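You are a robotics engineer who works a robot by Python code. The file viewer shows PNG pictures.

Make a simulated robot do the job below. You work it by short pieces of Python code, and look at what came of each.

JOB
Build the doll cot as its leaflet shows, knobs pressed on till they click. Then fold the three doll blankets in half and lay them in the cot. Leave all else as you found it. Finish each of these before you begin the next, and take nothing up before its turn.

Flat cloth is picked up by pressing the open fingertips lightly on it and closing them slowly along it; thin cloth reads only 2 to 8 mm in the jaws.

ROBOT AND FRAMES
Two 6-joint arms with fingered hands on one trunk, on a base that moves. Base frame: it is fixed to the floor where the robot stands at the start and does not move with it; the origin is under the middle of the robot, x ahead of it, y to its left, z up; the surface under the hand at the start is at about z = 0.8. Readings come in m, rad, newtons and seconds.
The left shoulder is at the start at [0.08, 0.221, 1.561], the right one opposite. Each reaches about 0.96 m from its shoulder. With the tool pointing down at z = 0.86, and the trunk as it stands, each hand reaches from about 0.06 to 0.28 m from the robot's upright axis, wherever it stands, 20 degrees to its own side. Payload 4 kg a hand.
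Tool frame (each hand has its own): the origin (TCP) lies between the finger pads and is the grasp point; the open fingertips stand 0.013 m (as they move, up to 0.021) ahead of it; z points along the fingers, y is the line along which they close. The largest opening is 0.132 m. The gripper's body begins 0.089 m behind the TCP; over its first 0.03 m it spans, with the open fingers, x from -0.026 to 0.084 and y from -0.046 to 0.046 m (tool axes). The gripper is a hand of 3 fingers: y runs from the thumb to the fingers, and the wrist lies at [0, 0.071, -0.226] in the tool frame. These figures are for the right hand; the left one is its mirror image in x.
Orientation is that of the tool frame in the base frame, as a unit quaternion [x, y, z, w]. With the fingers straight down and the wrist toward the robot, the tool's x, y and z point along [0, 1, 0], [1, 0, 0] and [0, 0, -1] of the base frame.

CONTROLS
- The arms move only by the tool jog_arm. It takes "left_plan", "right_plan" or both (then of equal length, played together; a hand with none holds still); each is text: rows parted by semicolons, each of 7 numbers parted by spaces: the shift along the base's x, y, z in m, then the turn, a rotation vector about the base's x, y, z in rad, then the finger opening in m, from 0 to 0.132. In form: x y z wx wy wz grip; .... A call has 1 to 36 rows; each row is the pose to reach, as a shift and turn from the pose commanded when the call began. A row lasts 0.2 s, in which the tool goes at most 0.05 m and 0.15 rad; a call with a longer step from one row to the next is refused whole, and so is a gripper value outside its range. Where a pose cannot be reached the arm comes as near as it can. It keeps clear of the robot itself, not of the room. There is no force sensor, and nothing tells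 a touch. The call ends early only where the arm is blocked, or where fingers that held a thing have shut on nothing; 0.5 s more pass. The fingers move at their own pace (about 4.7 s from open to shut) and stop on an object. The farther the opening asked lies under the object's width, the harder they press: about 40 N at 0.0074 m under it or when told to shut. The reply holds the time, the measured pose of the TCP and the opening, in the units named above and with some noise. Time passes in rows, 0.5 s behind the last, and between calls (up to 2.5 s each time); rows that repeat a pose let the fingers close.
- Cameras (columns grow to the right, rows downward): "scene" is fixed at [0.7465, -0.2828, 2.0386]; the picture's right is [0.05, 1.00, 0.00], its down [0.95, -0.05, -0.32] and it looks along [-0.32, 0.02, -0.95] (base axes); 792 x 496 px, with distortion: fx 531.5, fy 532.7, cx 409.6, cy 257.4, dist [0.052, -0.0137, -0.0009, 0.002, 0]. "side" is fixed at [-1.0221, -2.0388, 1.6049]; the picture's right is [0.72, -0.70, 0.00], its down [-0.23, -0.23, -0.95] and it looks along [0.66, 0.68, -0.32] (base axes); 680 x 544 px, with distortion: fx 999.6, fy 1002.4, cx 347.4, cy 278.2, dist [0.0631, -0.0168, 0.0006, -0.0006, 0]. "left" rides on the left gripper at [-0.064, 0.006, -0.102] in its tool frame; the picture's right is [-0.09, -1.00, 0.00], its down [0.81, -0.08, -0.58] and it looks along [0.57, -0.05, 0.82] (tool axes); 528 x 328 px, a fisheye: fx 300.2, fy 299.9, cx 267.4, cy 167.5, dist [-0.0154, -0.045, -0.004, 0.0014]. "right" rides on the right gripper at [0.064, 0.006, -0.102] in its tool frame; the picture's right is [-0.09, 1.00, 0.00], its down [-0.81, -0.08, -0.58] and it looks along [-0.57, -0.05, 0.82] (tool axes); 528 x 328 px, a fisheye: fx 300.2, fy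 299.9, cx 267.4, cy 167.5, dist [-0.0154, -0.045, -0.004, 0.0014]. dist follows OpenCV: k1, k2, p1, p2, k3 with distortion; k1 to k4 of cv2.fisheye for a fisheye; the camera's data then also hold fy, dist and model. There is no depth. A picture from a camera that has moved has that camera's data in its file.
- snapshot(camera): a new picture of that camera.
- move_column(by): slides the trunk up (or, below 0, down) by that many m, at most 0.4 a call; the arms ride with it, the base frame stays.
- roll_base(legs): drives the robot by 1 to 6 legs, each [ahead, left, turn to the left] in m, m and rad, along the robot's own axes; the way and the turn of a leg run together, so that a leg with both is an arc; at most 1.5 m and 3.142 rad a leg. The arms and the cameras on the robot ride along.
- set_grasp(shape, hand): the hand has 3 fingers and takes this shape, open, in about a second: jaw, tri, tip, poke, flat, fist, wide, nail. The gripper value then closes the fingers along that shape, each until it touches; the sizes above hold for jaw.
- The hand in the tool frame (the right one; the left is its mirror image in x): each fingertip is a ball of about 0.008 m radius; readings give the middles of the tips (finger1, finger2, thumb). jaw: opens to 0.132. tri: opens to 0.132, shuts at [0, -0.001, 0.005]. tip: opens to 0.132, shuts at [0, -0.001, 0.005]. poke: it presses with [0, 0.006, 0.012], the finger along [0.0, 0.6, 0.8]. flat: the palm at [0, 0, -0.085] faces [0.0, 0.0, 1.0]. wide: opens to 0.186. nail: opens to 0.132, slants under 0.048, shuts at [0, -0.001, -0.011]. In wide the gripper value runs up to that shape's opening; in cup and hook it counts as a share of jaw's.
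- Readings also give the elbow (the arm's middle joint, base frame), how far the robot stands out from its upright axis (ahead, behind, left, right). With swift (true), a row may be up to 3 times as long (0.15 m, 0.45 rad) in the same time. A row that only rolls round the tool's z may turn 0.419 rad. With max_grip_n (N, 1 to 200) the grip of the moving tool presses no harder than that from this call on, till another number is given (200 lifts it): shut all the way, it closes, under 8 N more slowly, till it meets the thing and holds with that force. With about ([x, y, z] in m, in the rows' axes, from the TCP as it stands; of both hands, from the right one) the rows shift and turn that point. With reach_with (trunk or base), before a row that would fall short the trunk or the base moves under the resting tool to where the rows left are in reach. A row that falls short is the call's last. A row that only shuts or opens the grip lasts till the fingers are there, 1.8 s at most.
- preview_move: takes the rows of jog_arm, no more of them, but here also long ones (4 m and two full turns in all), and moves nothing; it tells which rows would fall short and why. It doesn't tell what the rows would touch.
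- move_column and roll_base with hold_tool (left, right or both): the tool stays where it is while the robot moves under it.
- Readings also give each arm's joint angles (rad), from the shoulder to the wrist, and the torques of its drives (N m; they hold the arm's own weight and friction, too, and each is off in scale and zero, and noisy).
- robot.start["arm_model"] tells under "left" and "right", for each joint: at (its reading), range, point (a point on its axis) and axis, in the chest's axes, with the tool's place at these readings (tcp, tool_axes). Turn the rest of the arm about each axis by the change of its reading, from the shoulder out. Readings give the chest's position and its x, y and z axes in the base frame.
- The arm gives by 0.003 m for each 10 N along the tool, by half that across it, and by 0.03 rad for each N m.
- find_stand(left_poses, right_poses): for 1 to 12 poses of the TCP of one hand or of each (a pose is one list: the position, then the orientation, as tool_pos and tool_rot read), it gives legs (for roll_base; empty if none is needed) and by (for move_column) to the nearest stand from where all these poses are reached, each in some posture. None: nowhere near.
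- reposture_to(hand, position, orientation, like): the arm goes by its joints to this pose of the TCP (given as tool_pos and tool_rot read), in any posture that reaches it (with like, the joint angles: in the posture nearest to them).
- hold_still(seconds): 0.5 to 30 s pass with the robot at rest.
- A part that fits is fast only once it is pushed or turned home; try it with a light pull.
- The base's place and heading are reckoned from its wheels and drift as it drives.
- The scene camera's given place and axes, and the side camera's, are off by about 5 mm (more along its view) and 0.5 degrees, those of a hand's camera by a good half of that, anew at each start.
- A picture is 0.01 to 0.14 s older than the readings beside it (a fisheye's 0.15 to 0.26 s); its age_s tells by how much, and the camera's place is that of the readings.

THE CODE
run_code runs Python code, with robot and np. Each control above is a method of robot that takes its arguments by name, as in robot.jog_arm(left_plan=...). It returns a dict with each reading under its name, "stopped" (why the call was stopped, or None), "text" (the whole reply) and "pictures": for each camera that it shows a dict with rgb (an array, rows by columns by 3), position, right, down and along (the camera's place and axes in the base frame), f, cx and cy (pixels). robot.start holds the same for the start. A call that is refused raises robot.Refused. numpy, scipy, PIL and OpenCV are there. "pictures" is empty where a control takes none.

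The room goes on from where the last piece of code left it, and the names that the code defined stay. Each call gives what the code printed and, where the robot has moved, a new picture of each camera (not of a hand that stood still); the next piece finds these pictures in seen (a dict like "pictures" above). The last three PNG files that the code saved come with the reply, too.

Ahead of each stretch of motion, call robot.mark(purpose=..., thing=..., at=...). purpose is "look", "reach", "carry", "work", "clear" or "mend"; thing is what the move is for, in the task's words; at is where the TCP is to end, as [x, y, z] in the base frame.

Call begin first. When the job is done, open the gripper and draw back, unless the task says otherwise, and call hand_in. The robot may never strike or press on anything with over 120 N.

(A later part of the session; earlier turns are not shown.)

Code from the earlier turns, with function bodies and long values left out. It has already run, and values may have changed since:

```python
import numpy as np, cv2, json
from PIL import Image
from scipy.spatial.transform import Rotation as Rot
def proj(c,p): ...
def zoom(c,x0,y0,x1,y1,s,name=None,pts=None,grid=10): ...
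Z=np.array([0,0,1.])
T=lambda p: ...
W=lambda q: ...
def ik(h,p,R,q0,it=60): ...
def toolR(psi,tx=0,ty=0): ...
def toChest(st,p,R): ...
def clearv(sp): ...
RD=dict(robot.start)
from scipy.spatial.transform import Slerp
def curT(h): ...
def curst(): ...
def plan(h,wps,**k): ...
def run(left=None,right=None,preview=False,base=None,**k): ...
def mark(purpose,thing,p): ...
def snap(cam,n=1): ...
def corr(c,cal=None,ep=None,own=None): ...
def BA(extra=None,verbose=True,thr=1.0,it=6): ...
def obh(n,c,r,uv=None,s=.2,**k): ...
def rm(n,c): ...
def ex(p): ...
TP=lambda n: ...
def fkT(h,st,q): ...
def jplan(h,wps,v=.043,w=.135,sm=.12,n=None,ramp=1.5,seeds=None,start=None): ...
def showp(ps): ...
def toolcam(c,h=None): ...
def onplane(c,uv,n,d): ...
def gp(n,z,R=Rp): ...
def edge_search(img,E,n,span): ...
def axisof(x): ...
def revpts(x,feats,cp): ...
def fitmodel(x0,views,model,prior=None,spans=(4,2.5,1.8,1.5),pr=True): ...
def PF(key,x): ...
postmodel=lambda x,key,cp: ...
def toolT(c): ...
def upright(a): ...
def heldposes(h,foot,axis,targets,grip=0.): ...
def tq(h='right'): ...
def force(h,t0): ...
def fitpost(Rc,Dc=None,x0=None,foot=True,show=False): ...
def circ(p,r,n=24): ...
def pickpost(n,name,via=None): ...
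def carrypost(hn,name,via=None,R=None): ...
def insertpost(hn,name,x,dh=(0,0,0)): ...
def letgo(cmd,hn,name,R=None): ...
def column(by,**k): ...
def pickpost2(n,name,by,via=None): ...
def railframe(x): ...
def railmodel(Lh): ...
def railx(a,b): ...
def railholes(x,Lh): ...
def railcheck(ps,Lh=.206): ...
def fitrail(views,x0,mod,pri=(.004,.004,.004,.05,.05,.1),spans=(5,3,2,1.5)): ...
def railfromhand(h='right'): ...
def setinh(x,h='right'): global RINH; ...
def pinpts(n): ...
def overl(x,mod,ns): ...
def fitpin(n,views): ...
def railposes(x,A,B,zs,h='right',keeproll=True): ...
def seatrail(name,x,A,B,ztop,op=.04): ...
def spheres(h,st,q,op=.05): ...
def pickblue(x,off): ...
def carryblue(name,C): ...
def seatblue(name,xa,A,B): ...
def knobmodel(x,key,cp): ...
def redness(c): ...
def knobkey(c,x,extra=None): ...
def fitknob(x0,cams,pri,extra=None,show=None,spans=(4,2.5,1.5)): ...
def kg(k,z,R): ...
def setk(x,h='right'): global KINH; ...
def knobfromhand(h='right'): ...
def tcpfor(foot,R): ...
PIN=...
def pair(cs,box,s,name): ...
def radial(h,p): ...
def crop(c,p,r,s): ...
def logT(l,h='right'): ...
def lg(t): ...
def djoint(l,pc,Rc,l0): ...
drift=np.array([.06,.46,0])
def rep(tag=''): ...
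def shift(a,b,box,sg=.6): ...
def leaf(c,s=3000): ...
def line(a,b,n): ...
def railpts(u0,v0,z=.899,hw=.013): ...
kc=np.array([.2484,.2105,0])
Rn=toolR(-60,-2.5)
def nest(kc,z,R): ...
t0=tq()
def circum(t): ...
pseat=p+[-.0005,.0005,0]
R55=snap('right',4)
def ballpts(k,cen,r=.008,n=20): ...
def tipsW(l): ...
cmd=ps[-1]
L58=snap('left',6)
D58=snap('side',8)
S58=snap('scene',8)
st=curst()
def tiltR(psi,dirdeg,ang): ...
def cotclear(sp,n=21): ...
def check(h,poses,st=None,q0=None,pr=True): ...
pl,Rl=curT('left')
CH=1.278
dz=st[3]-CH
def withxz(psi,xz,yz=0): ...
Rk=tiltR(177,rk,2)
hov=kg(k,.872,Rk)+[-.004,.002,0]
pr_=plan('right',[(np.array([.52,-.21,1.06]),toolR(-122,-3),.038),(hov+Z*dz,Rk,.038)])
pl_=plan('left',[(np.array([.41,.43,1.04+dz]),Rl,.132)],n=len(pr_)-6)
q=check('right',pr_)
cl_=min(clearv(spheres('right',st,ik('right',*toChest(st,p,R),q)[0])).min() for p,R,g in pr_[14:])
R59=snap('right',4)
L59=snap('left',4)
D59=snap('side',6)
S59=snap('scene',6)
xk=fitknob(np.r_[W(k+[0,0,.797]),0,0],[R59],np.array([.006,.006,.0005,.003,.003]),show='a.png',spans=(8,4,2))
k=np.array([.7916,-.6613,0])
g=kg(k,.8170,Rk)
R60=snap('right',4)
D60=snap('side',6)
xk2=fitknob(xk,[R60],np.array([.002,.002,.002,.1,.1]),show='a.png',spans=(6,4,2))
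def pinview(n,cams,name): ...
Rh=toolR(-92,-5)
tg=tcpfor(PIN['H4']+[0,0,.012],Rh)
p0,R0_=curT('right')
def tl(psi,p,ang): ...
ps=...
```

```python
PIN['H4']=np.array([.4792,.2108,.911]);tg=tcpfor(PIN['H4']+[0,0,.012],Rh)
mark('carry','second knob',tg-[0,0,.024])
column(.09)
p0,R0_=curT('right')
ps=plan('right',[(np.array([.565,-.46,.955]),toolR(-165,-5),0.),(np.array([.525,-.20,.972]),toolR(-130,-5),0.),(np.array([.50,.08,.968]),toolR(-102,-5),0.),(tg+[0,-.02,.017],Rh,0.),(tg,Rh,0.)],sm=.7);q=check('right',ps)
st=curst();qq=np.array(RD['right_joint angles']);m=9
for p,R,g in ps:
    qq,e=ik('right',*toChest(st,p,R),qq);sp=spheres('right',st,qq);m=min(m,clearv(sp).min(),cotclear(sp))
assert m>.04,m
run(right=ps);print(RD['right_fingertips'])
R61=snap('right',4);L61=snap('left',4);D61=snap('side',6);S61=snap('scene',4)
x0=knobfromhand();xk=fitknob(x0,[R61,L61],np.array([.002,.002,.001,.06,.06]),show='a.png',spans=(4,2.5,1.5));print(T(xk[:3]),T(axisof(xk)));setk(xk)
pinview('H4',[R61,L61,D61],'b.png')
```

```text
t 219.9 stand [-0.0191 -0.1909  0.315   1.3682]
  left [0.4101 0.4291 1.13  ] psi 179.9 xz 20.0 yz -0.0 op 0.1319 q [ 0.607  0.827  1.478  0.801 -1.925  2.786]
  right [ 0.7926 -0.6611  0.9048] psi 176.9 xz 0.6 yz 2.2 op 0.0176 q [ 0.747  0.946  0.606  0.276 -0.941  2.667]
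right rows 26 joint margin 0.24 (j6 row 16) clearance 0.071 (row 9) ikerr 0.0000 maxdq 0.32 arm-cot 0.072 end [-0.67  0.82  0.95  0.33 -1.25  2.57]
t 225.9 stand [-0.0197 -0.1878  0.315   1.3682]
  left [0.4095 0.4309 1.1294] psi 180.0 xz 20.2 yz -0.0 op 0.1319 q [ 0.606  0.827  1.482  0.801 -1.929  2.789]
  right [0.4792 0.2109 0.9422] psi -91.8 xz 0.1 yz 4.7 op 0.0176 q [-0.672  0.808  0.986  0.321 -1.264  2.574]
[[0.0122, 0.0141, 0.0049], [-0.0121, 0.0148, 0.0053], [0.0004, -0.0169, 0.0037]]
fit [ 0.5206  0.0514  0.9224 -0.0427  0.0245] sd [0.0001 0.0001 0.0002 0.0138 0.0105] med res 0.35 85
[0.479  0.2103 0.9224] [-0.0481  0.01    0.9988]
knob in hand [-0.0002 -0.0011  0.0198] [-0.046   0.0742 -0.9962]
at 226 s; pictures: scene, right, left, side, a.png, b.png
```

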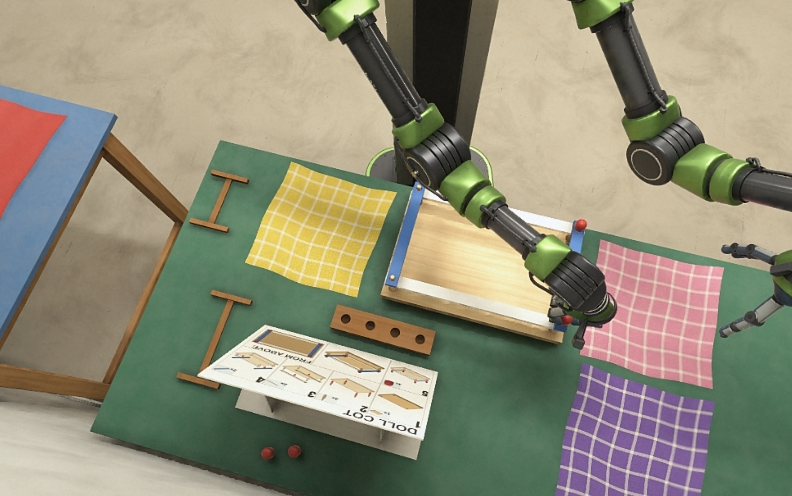

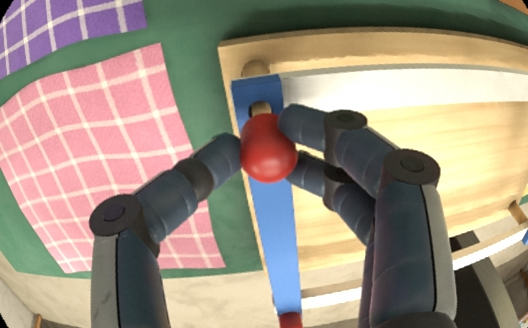

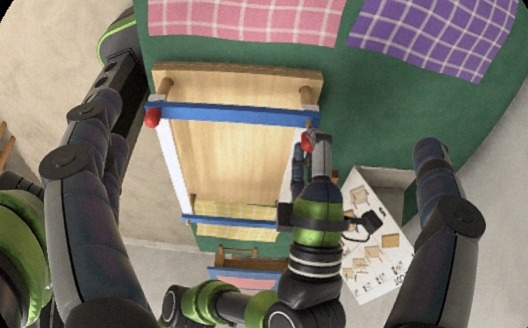

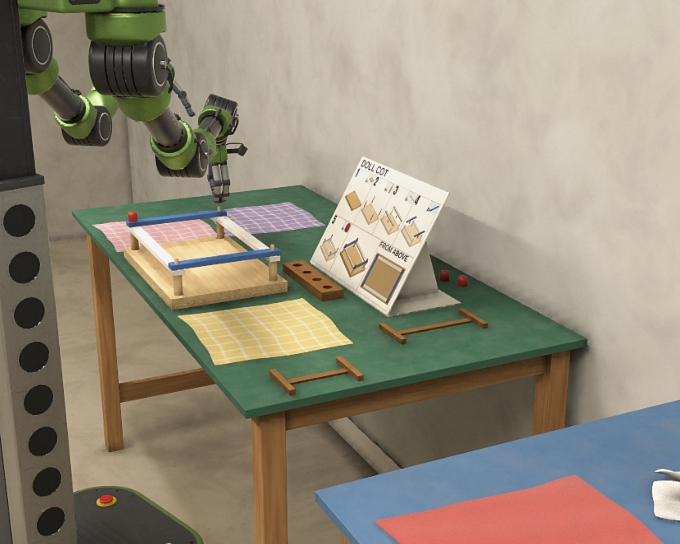

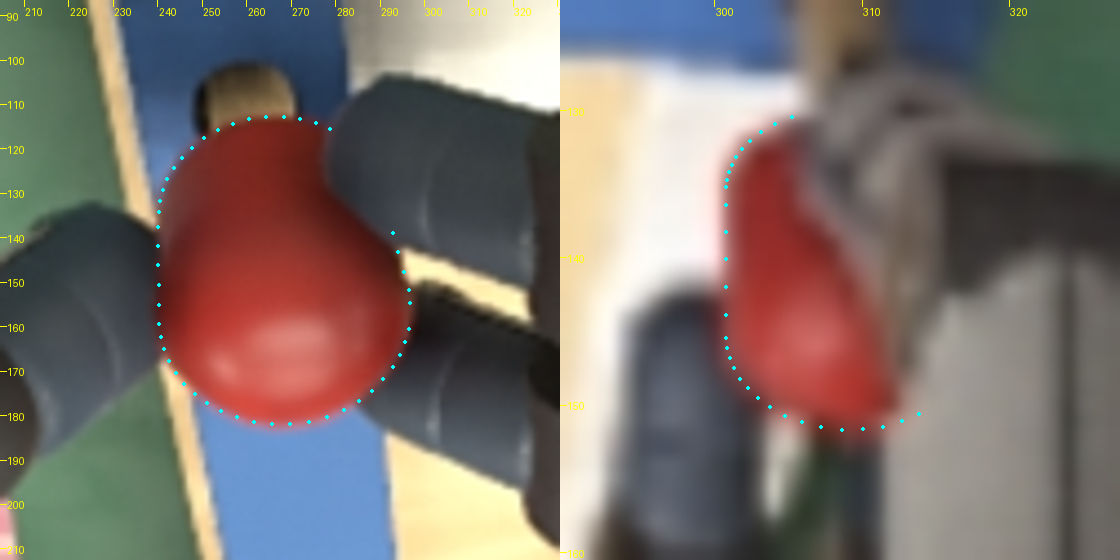

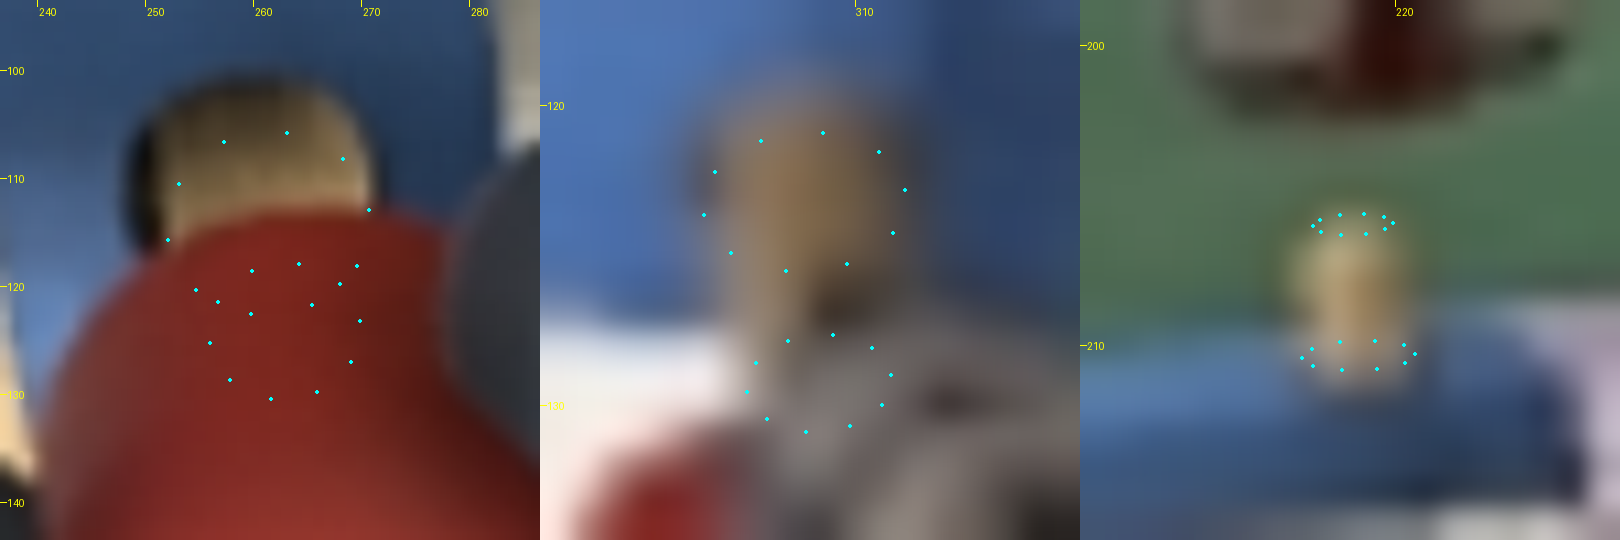

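```python
def setknob(n,psi,xk,ax=None,zf=.8995,go=True):
    global cmd,t0,Rn,kc
    foot=T(xk[:3]);ax=T(axisof(xk))*[.6,.6,1] if ax is None else np.array(ax,float);ax/=np.linalg.norm(ax);kc=PIN[n]*[1,1,0]
    ps=heldposes('right',foot,ax,[kc+[0,0,z] for z in(.917,.912,.907,.9025,zf)]);p,R,_=ps[-1]
    Rn=toolR(psi,-2.5);sl=Slerp([0,1],Rot.from_matrix([R,Rn]))
    ps+=[(p,R,.031),(p+Z*.006,sl(.2).as_matrix(),.031),(nest(kc,.934,Rn),sl(.7).as_matrix(),.031),(nest(kc,.941,Rn),Rn,.031),(nest(kc,.941,Rn),Rn,.008),(nest(kc,.937,Rn),Rn,.008)]
    check('right',ps)
    if go: run(right=ps,max_grip_n=40);cmd=ps[-1];t0=tq();print(RD['right_fingertips'])
setknob('H4',-92,xk)
R62=snap('right',4);L62=snap('left',6);D62=snap('side',8)
xk=fitknob(np.r_[W(kc+[0,0,.899]),0,0],[R62,L62,D62],np.array([.003,.003,.002,.05,.05]),show='a.png');print(T(xk[:3]),T(axisof(xk)),T(xk[:3]+axisof(xk)*.022))
p,R=curT('right');tips=np.array([p+R@np.array(t) for t in RD['right_fingertips']]);print(circum(tips))
pair([D61,D62],(203,190,235,250),16,'c.png')
```

```text
right rows 11 joint margin 0.44 (j6 row 8) clearance 0.196 (row 4) ikerr 0.0000 maxdq 0.05 arm-cot 0.071 end [-0.66  0.79  1.    0.35 -1.23  2.56]
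t 230.6 stand [-0.0205 -0.1881  0.315   1.3683]
  left [0.4091 0.4308 1.1296] psi 180.0 xz 20.2 yz -0.0 op 0.1319 q [ 0.606  0.827  1.48   0.801 -1.927  2.787]
  right [0.4796 0.2142 0.9401] psi -91.9 xz 0.1 yz 2.4 op 0.0083 q [-0.665  0.789  1.009  0.347 -1.234  2.56 ]
[[0.0124, 0.0095, 0.0051], [-0.0126, 0.0118, 0.0052], [-0.0003, -0.0129, 0.0039]]
fit [ 0.5207  0.0508  0.8994 -0.0081  0.0029] sd [0.0001 0.0001 0.0002 0.0121 0.0116] med res 0.35 143
[0.4792 0.2098 0.8994] [-0.0086  0.0003  1.    ] [0.4791 0.2098 0.9214]
(array([0.4786, 0.2118]), np.float64(0.01514868535398451))
at 231 s; pictures: scene, right, side, a.png, c.png
```

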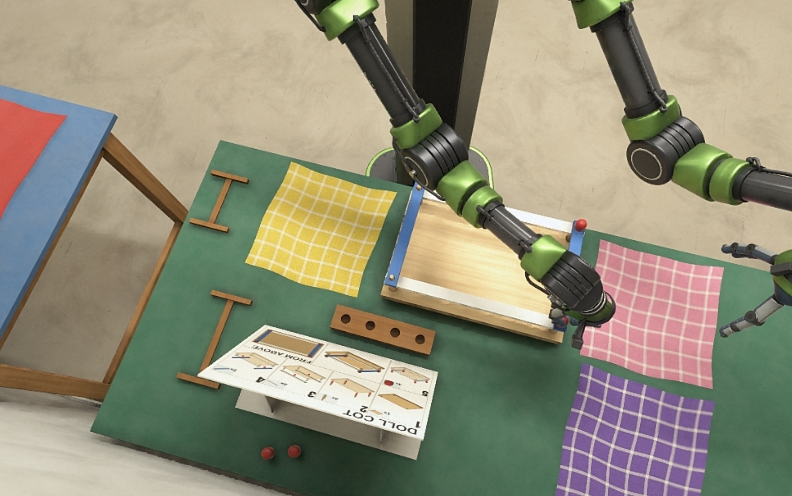

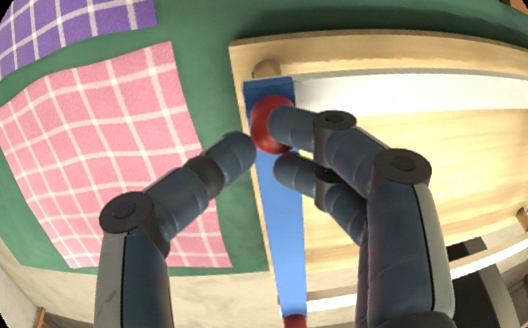

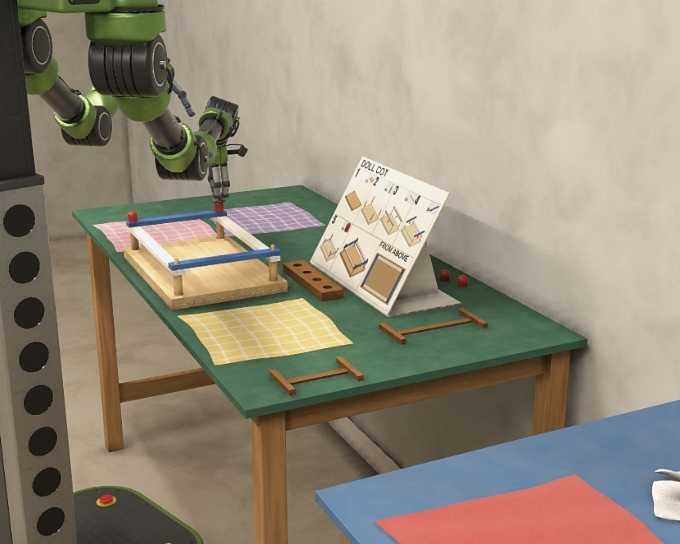

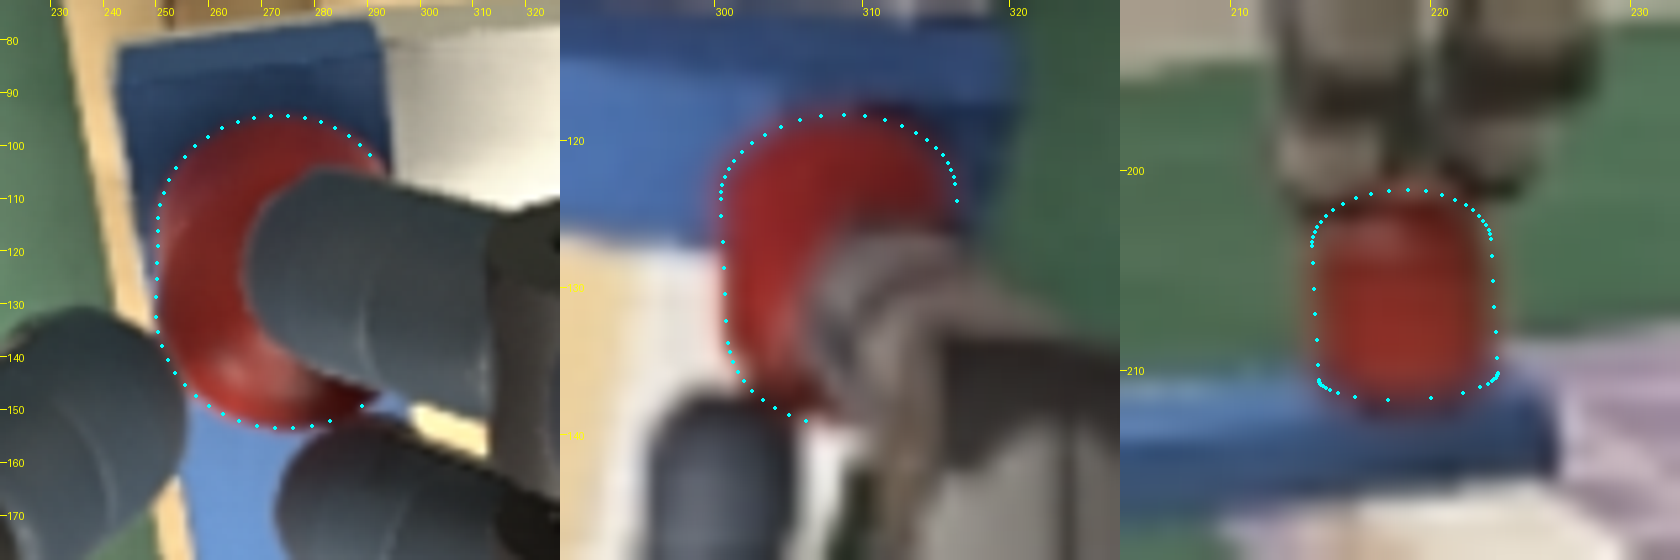

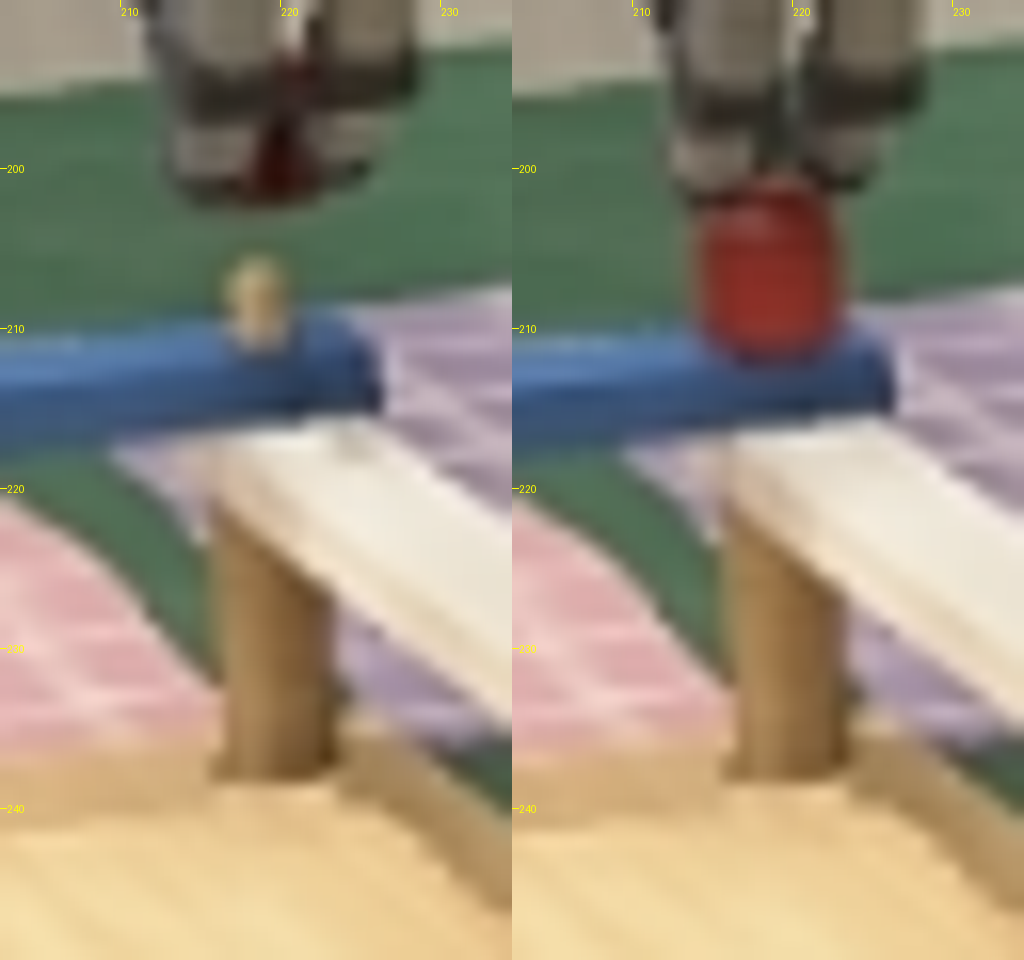

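```python
print(toolT(R62)[0],toolT(R61)[0])
def pressknob(n,xk,ratio,ds=(0,.003,.007,.011,.015,.019,.023)):
    global cmd,pseat,drift
    p,R=curT('right');tips=np.array([p+R@np.array(t) for t in RD['right_fingertips']]);c,_=circum(tips)
    pseat=p.copy();pseat[:2]+=T(xk[:3]+axisof(xk)*.022)[:2]-c;pseat[2]=.9322;drift=radial('right',p)[0]*ratio
    ps=[(pseat+Z*.003,Rn,.008)]+[(pseat-Z*d-drift*min(d,.016),Rn,.008 if d<.017 else .004) for d in ds]
    run(right=ps);cmd=ps[-1];rep()
mark('work','second knob',nest(kc,.917,Rn))
pressknob('H4',xk,.3)
R63=snap('right',4);L63=snap('left',6);D63=snap('side',8)
xk=fitknob(np.r_[W(kc+[0,0,.898]),0,0],[R63,L63],np.array([.003,.003,.002,.05,.05]),show='a.png');print(T(xk[:3]),T(axisof(xk)))
pair([D62,D63],(203,190,235,250),16,'c.png')
```

```text
[0.4814 0.2147 0.9404] [0.4812 0.2115 0.9422]
t 232.9 stand [-0.0225 -0.1877  0.3156  1.3682]
  left [0.4081 0.4316 1.1299] psi 179.9 xz 20.3 yz -0.1 op 0.1319 q [ 0.604  0.829  1.477  0.799 -1.925  2.787]
  right [0.4792 0.2166 0.925 ] psi -91.9 xz 0.3 yz 1.8 op 0.0068 q [-0.663  0.782  0.972  0.36  -1.185  2.543]
 dev [0.0017 0.0085 0.0158] rel [-0.0008  0.0044 -0.0072] F [ 2.4 11.4 22.8] [  2.72 -20.93 -11.01  -1.66  -3.64   0.18] [[0.0119, -0.0022, -0.0014], [-0.0122, -0.0031, -0.0016], [-0.0002, -0.0093, 0.0025]]
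fit [ 0.5179  0.0471  0.8973  0.0087 -0.0432] sd [0.0003 0.0002 0.0003 0.0509 0.0281] med res 0.38 25
[0.4778 0.2054 0.8973] [ 0.0216 -0.0384  0.999 ]
at 233 s; pictures: scene, right, side, a.png, c.png
```

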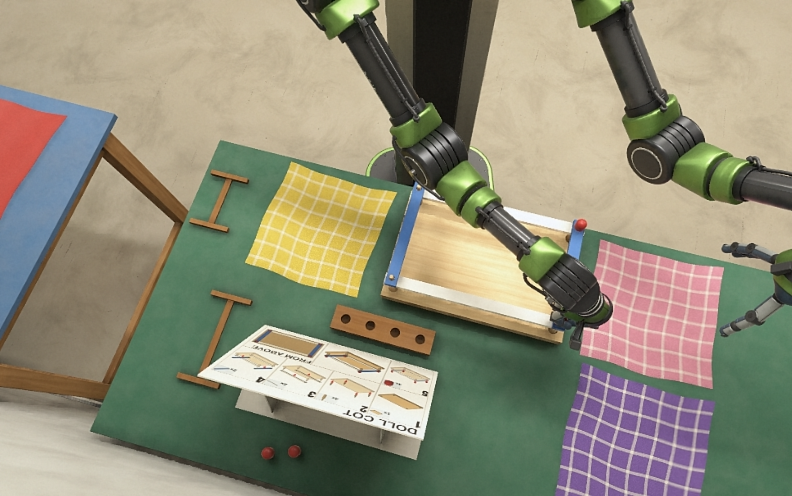

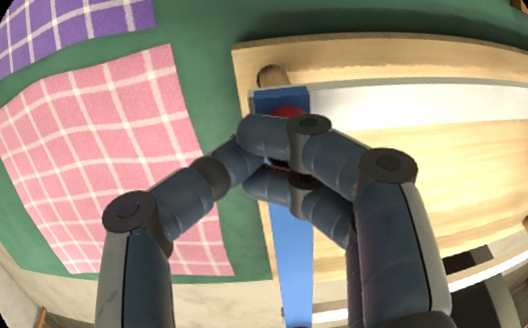

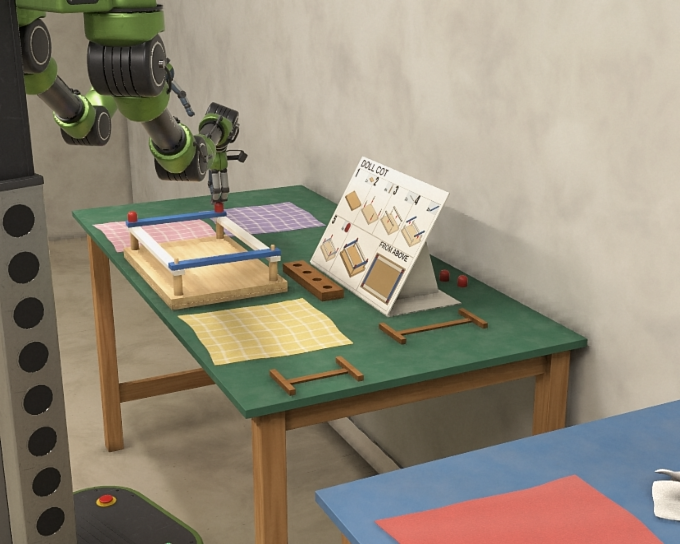

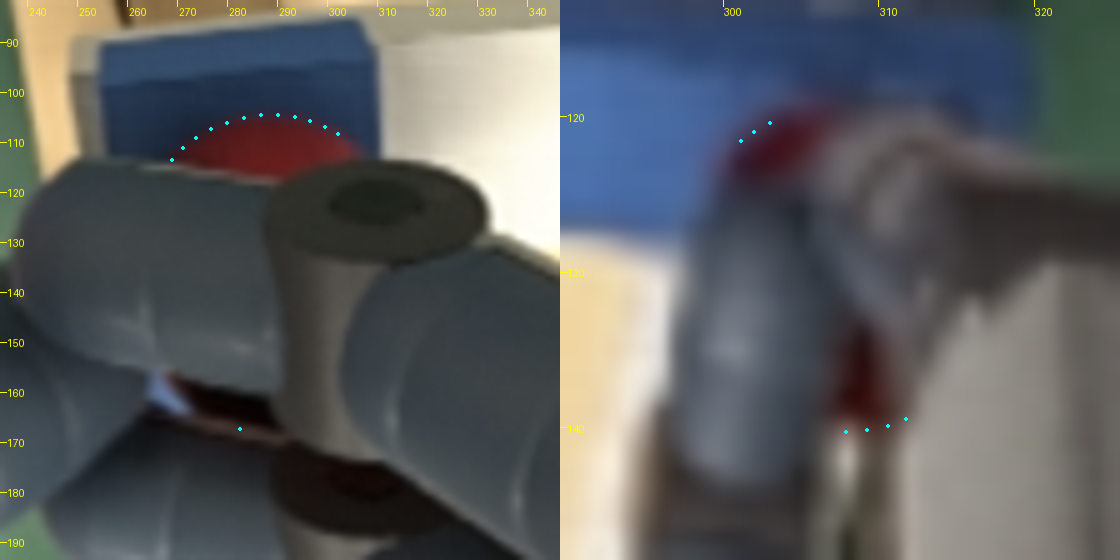

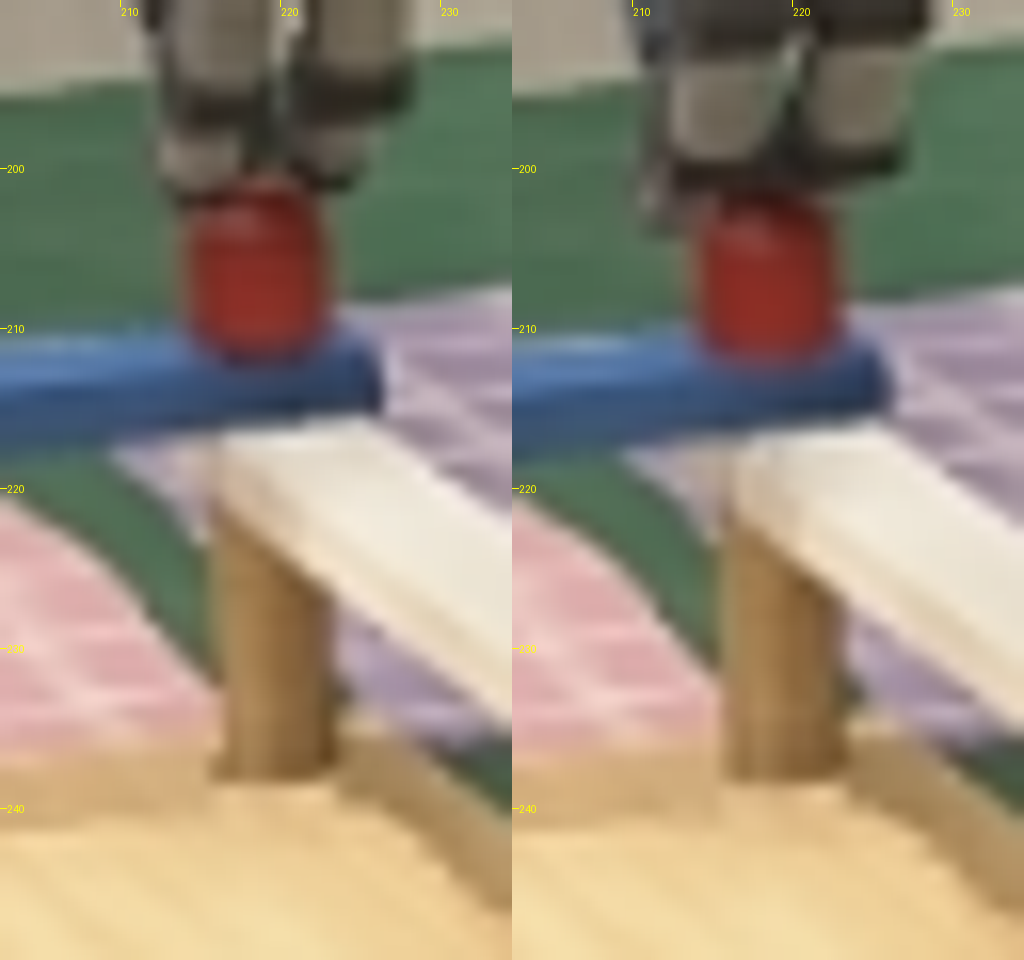

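```python
up=np.array([.4795,.2170,.949])
ps=[(np.array([.4790,.2140,.922]),Rn,.004),(np.array([.4797,.2185,.936]),Rn,.004),(up,Rn,.004),(kg(kc,.950,Rn),Rn,.033)]
mark('work','second knob: check it with a light pull',kg(kc,.922,Rn))
run(right=ps,base={'right':cmd[:2]});cmd=ps[-1];print(RD['right_fingertips'])
R64=snap('right',4);L64=snap('left',6);D64=snap('side',8)
xk=fitknob(np.r_[W(kc+[0,0,.898]),0,0],[R64,L64,D64],np.array([.003,.003,.002,.05,.05]),show='a.png');print(T(xk[:3]),T(axisof(xk)),T(xk[:3]+axisof(xk)*.022))
pair([D62,D63,D64],(203,190,235,250),16,'c.png')
```

```text
t 235.5 stand [-0.0198 -0.1877  0.315   1.3682]
  left [0.4095 0.431  1.1298] psi 180.0 xz 20.2 yz -0.0 op 0.1319 q [ 0.606  0.827  1.482  0.801 -1.929  2.789]
  right [0.4798 0.2097 0.9461] psi -91.9 xz -0.3 yz 2.7 op 0.0322 q [-0.66   0.782  1.04   0.349 -1.265  2.569]
[[0.0116, 0.025, 0.0053], [-0.0121, 0.0248, 0.0056], [0.0004, -0.0258, 0.0049]]
fit [ 0.52    0.0505  0.8985 -0.0071  0.0148] sd [0.0001 0.0001 0.0002 0.0096 0.0096] med res 0.3 163
[0.4787 0.2093 0.8985] [-0.0113  0.0119  0.9999] [0.4784 0.2095 0.9205]
at 236 s; pictures: scene, right, side, a.png, c.png
```

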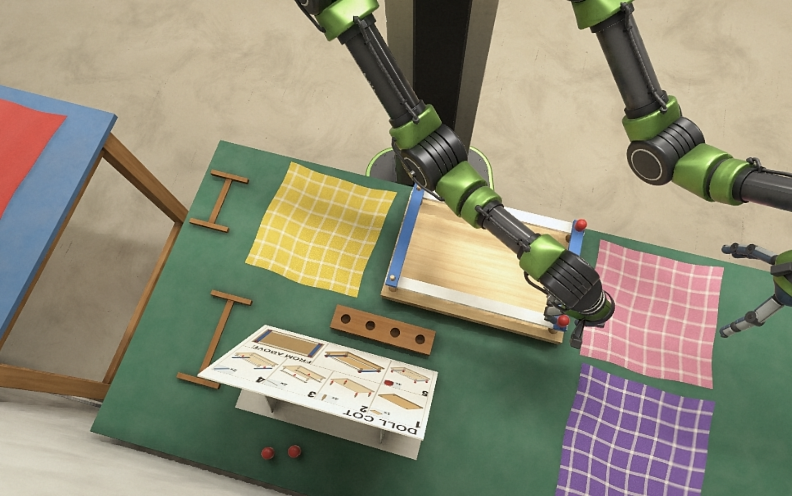

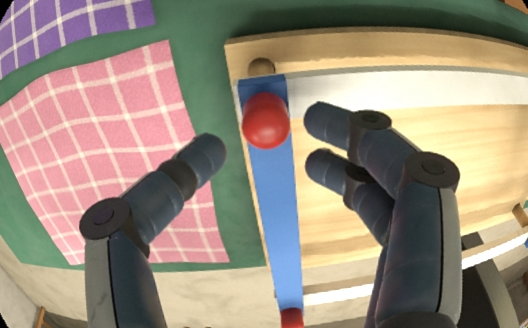

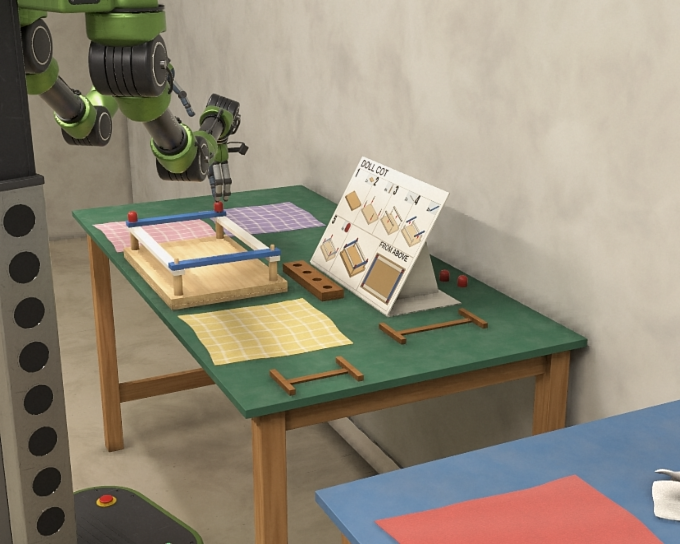

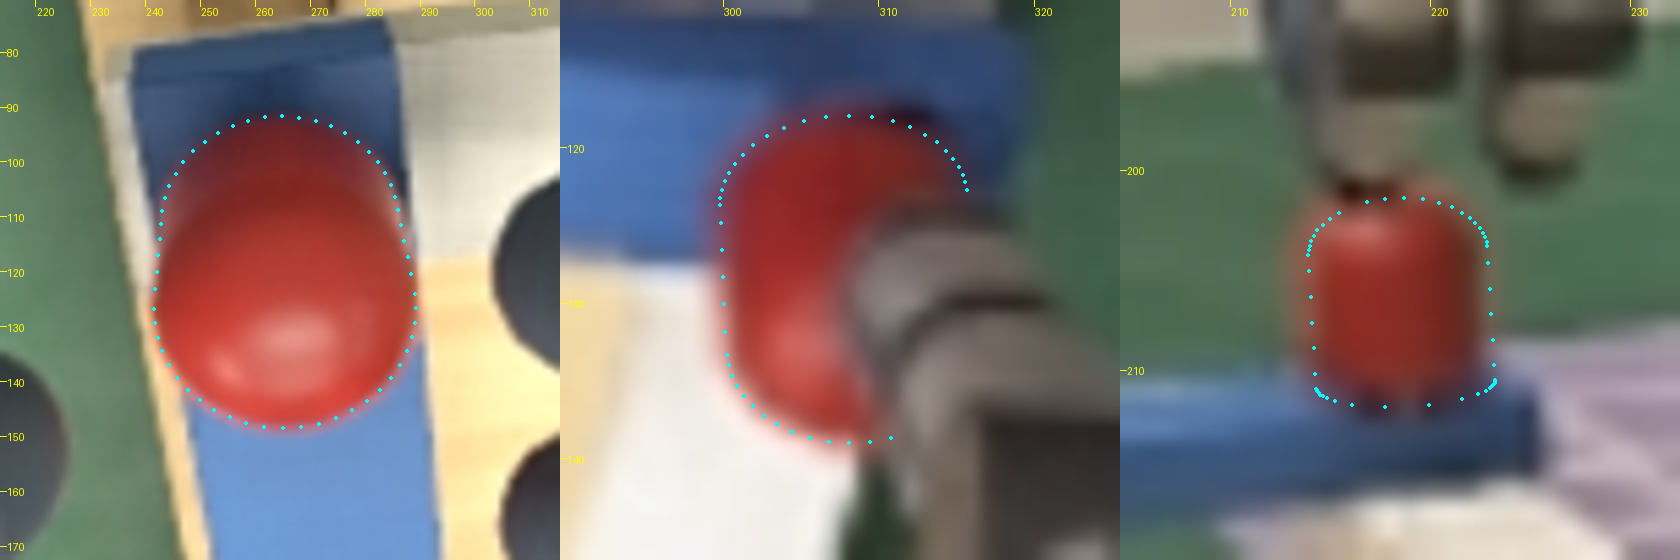

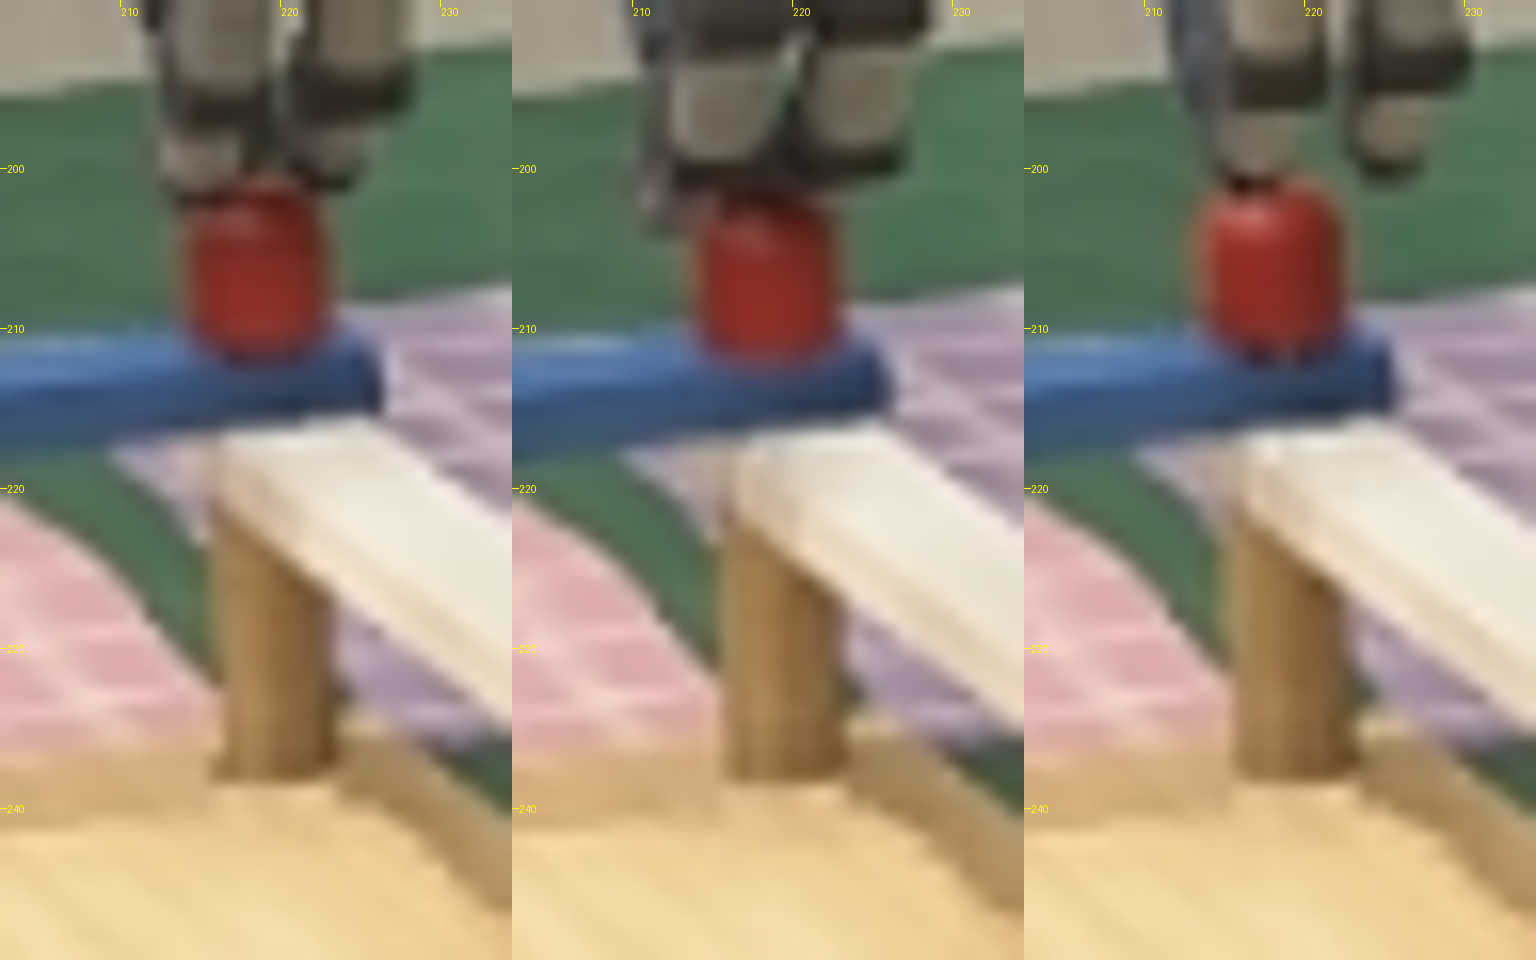

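```python
kc=T(xk[:3]+axisof(xk)*.02)*[1,1,0]+[.0002,.0003,0];drift=radial('right',kc)[0]*.33
def nest(kc,z,R): p=np.array(kc,float)-R[:,1]*.002;p[2]=z;return p
pseat=nest(kc,.9318,Rn);t0=tq()
mark('work','second knob: press on its dome',nest(kc,.917,Rn))
ps=[(nest(kc,.944,Rn),Rn,.011),(nest(kc,.944,Rn),Rn,.011),(nest(kc,.938,Rn),Rn,.011),(nest(kc,.933,Rn),Rn,.011)]+[(pseat-Z*d-drift*dv,Rn,.011) for d,dv in((.004,.001),(.008,.004))]
run(right=ps);cmd=ps[-1];rep()
R65=snap('right',4);L65=snap('left',6);D65=snap('side',8)
xk=fitknob(np.r_[W(kc+[0,0,.898]),0,0],[R65,L65],np.array([.003,.003,.002,.05,.05]),show='a.png');print(T(xk[:3]),T(axisof(xk)))
pair([R55,R65],(220,70,330,200),6,'b.png');pair([D64,D65],(203,190,235,250),16,'c.png')
```

```text
t 237.4 stand [-0.0199 -0.1877  0.3149  1.3681]
  left [0.4096 0.4311 1.1296] psi 180.0 xz 20.2 yz -0.0 op 0.1319 q [ 0.606  0.827  1.48   0.801 -1.927  2.787]
  right [0.4775 0.2107 0.9241] psi -92.4 xz 0.2 yz 2.6 op 0.0139 q [-0.667  0.766  1.004  0.342 -1.208  2.564]
 dev [-0.0006 -0.      0.0003] rel [-0.0012 -0.0011 -0.0077] F [ 0.1 -0.7  1.4] [-0.59 -0.45 -0.52 -0.08  0.06  0.13] [[0.012, 0.0154, 0.0049], [-0.0121, 0.0152, 0.0051], [0.0004, -0.0178, 0.0046]]
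fit [ 0.5202  0.0523  0.8995 -0.0428 -0.0199] sd [0.0001 0.0001 0.0002 0.013  0.009 ] med res 0.29 82
[0.4783 0.2111 0.8995] [-0.0344 -0.0322  0.9989]
at 237 s; pictures: scene, right, side, a.png, b.png, c.png
```

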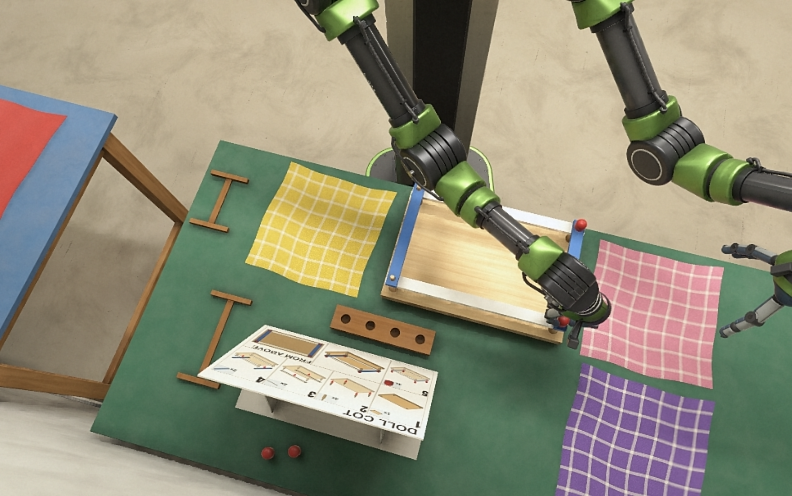

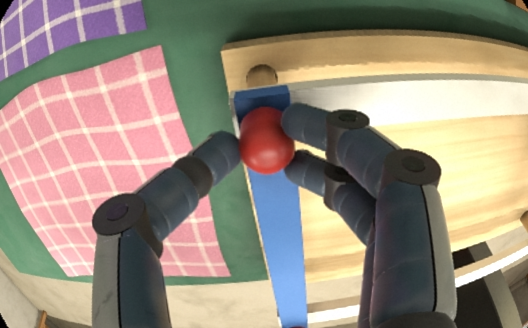

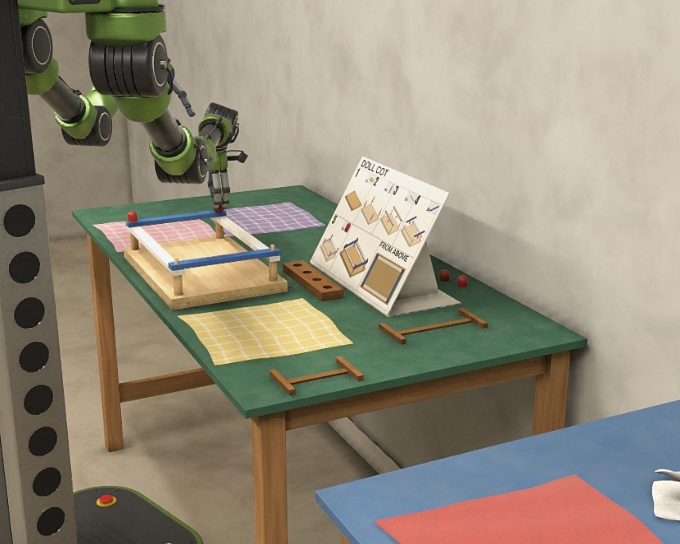

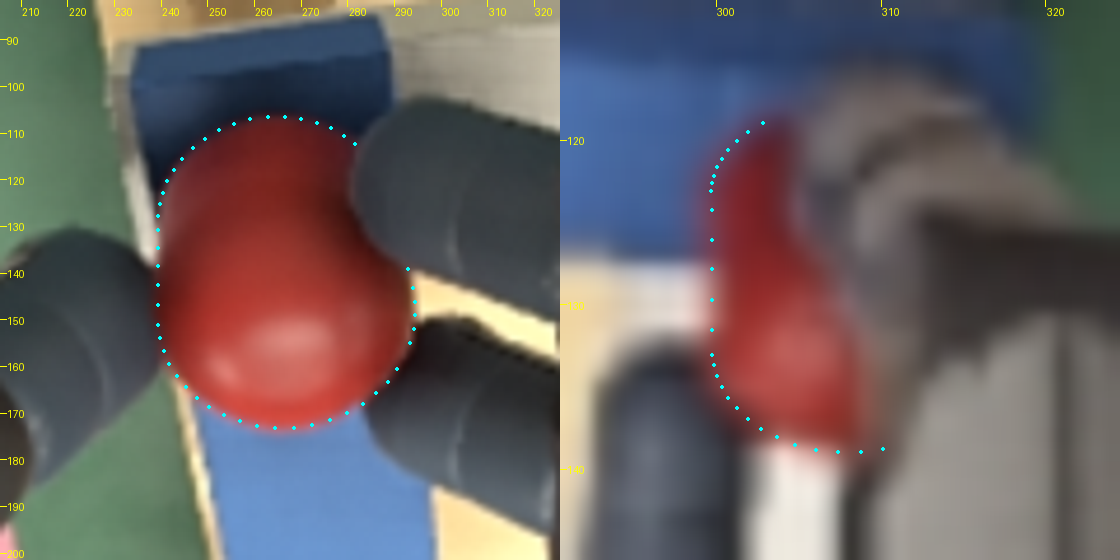

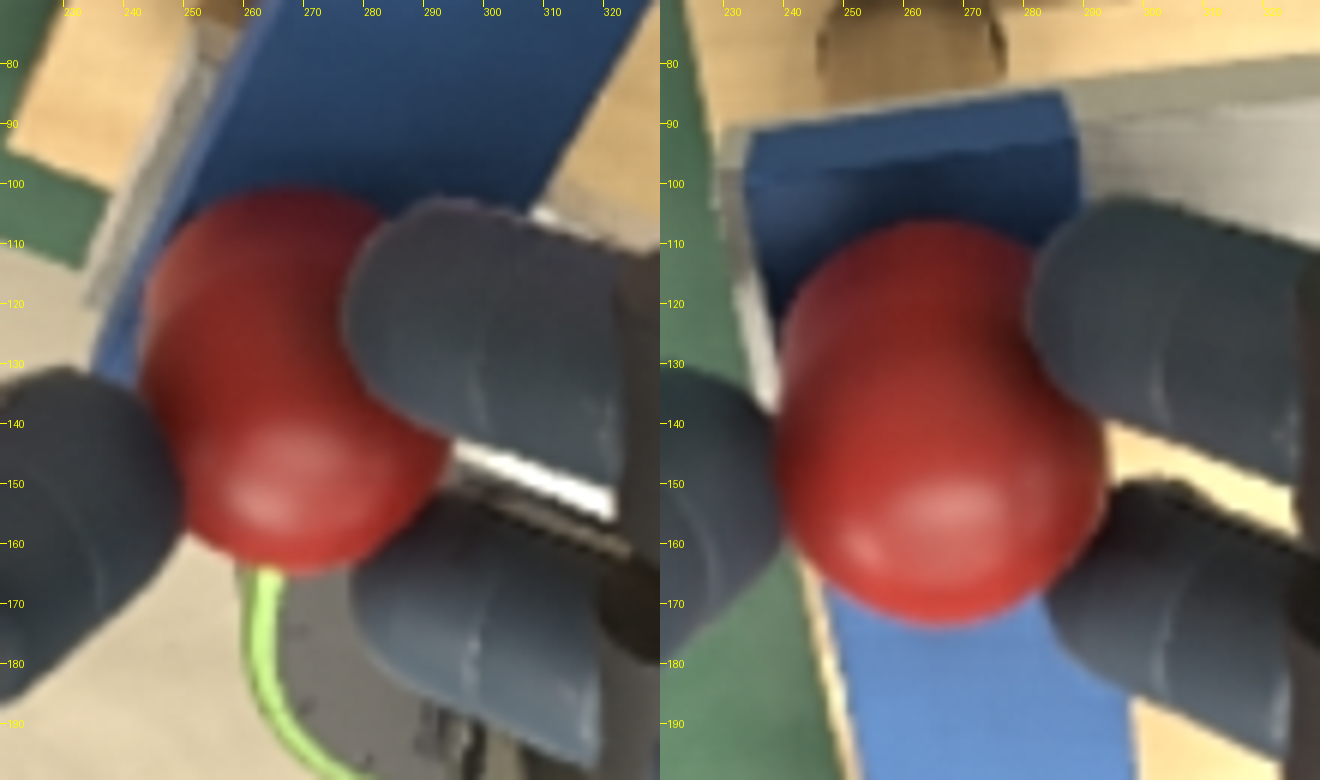

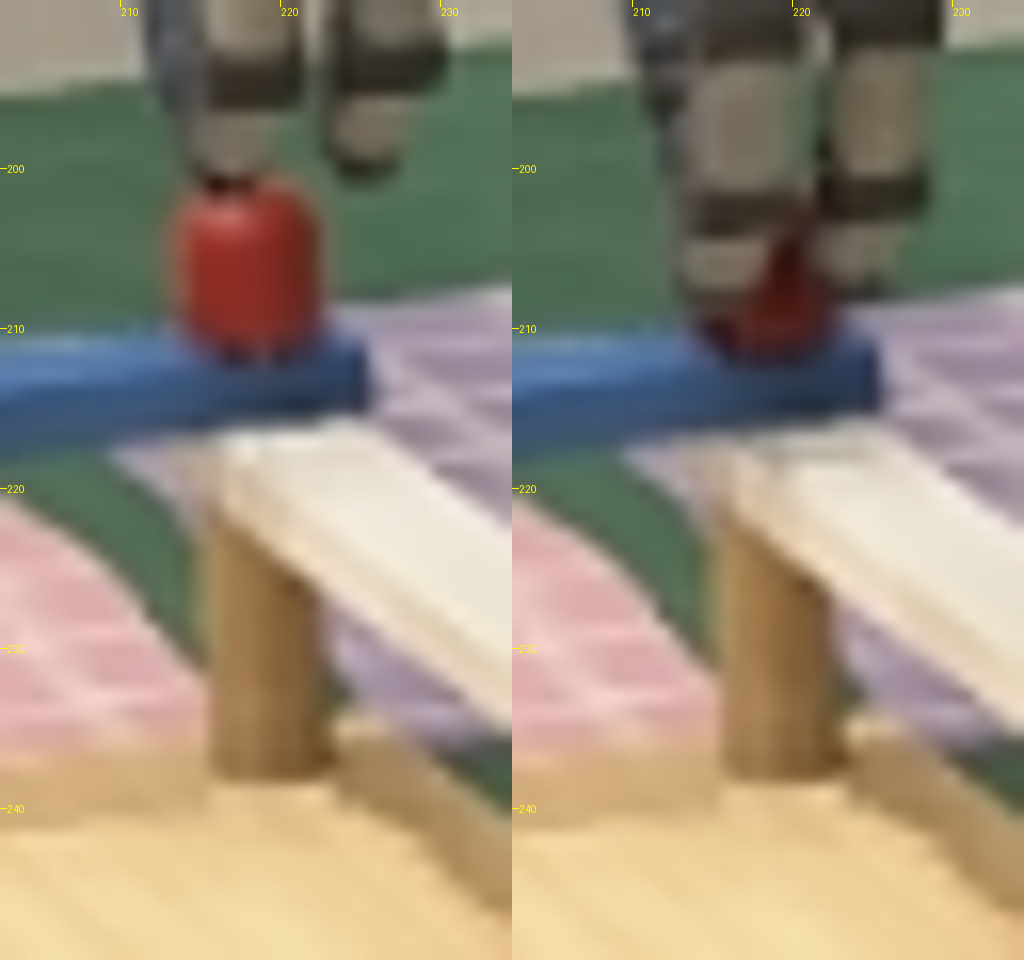

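```python
pseat=nest(kc,.9295,Rn)+[-.0004,0,0]
ps=[(pseat+Z*.0003,Rn,.011),(pseat+Z*.0003,Rn,.007),(pseat-Z*.003-drift*.002,Rn,.007),(pseat-Z*.007-drift*.005,Rn,.003),(pseat-Z*.010-drift*.008,Rn,.003)]
run(right=ps,base={'right':cmd[:2]});cmd=ps[-1];rep()
R66=snap('right',4);L66=snap('left',6);D66=snap('side',8)
xk=fitknob(np.r_[W(kc+[0,0,.898]),0,0],[R66,L66],np.array([.003,.003,.002,.05,.05]),show='a.png');print(T(xk[:3]),T(axisof(xk)))
pair([R55,R66],(220,70,330,200),6,'b.png');pair([D64,D66],(203,190,235,250),16,'c.png')
```

```text
t 239.1 stand [-0.0203 -0.1881  0.315   1.3682]
  left [0.4093 0.431  1.1295] psi 180.0 xz 20.2 yz -0.0 op 0.1319 q [ 0.606  0.827  1.48   0.801 -1.927  2.787]
  right [0.4769 0.2102 0.9226] psi -92.5 xz 0.4 yz 2.6 op 0.0153 q [-0.667  0.763  1.004  0.342 -1.203  2.562]
 dev [-0.      0.0006  0.0031] rel [-0.0014 -0.0016 -0.0069] F [0.1 0.2 4.8] [-0.02 -2.83 -2.45 -0.21 -0.29  0.15] [[0.012, 0.0154, 0.0049], [-0.0115, 0.0124, 0.0053], [-0.0002, -0.0141, 0.0033]]
fit [ 0.5193  0.0512  0.8993 -0.0793 -0.0926] sd [0.0001 0.0001 0.0002 0.0145 0.0107] med res 0.33 81
[0.4779 0.2097 0.8993] [-0.0464 -0.1118  0.9926]
at 239 s; pictures: scene, side, a.png, b.png, c.png
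```

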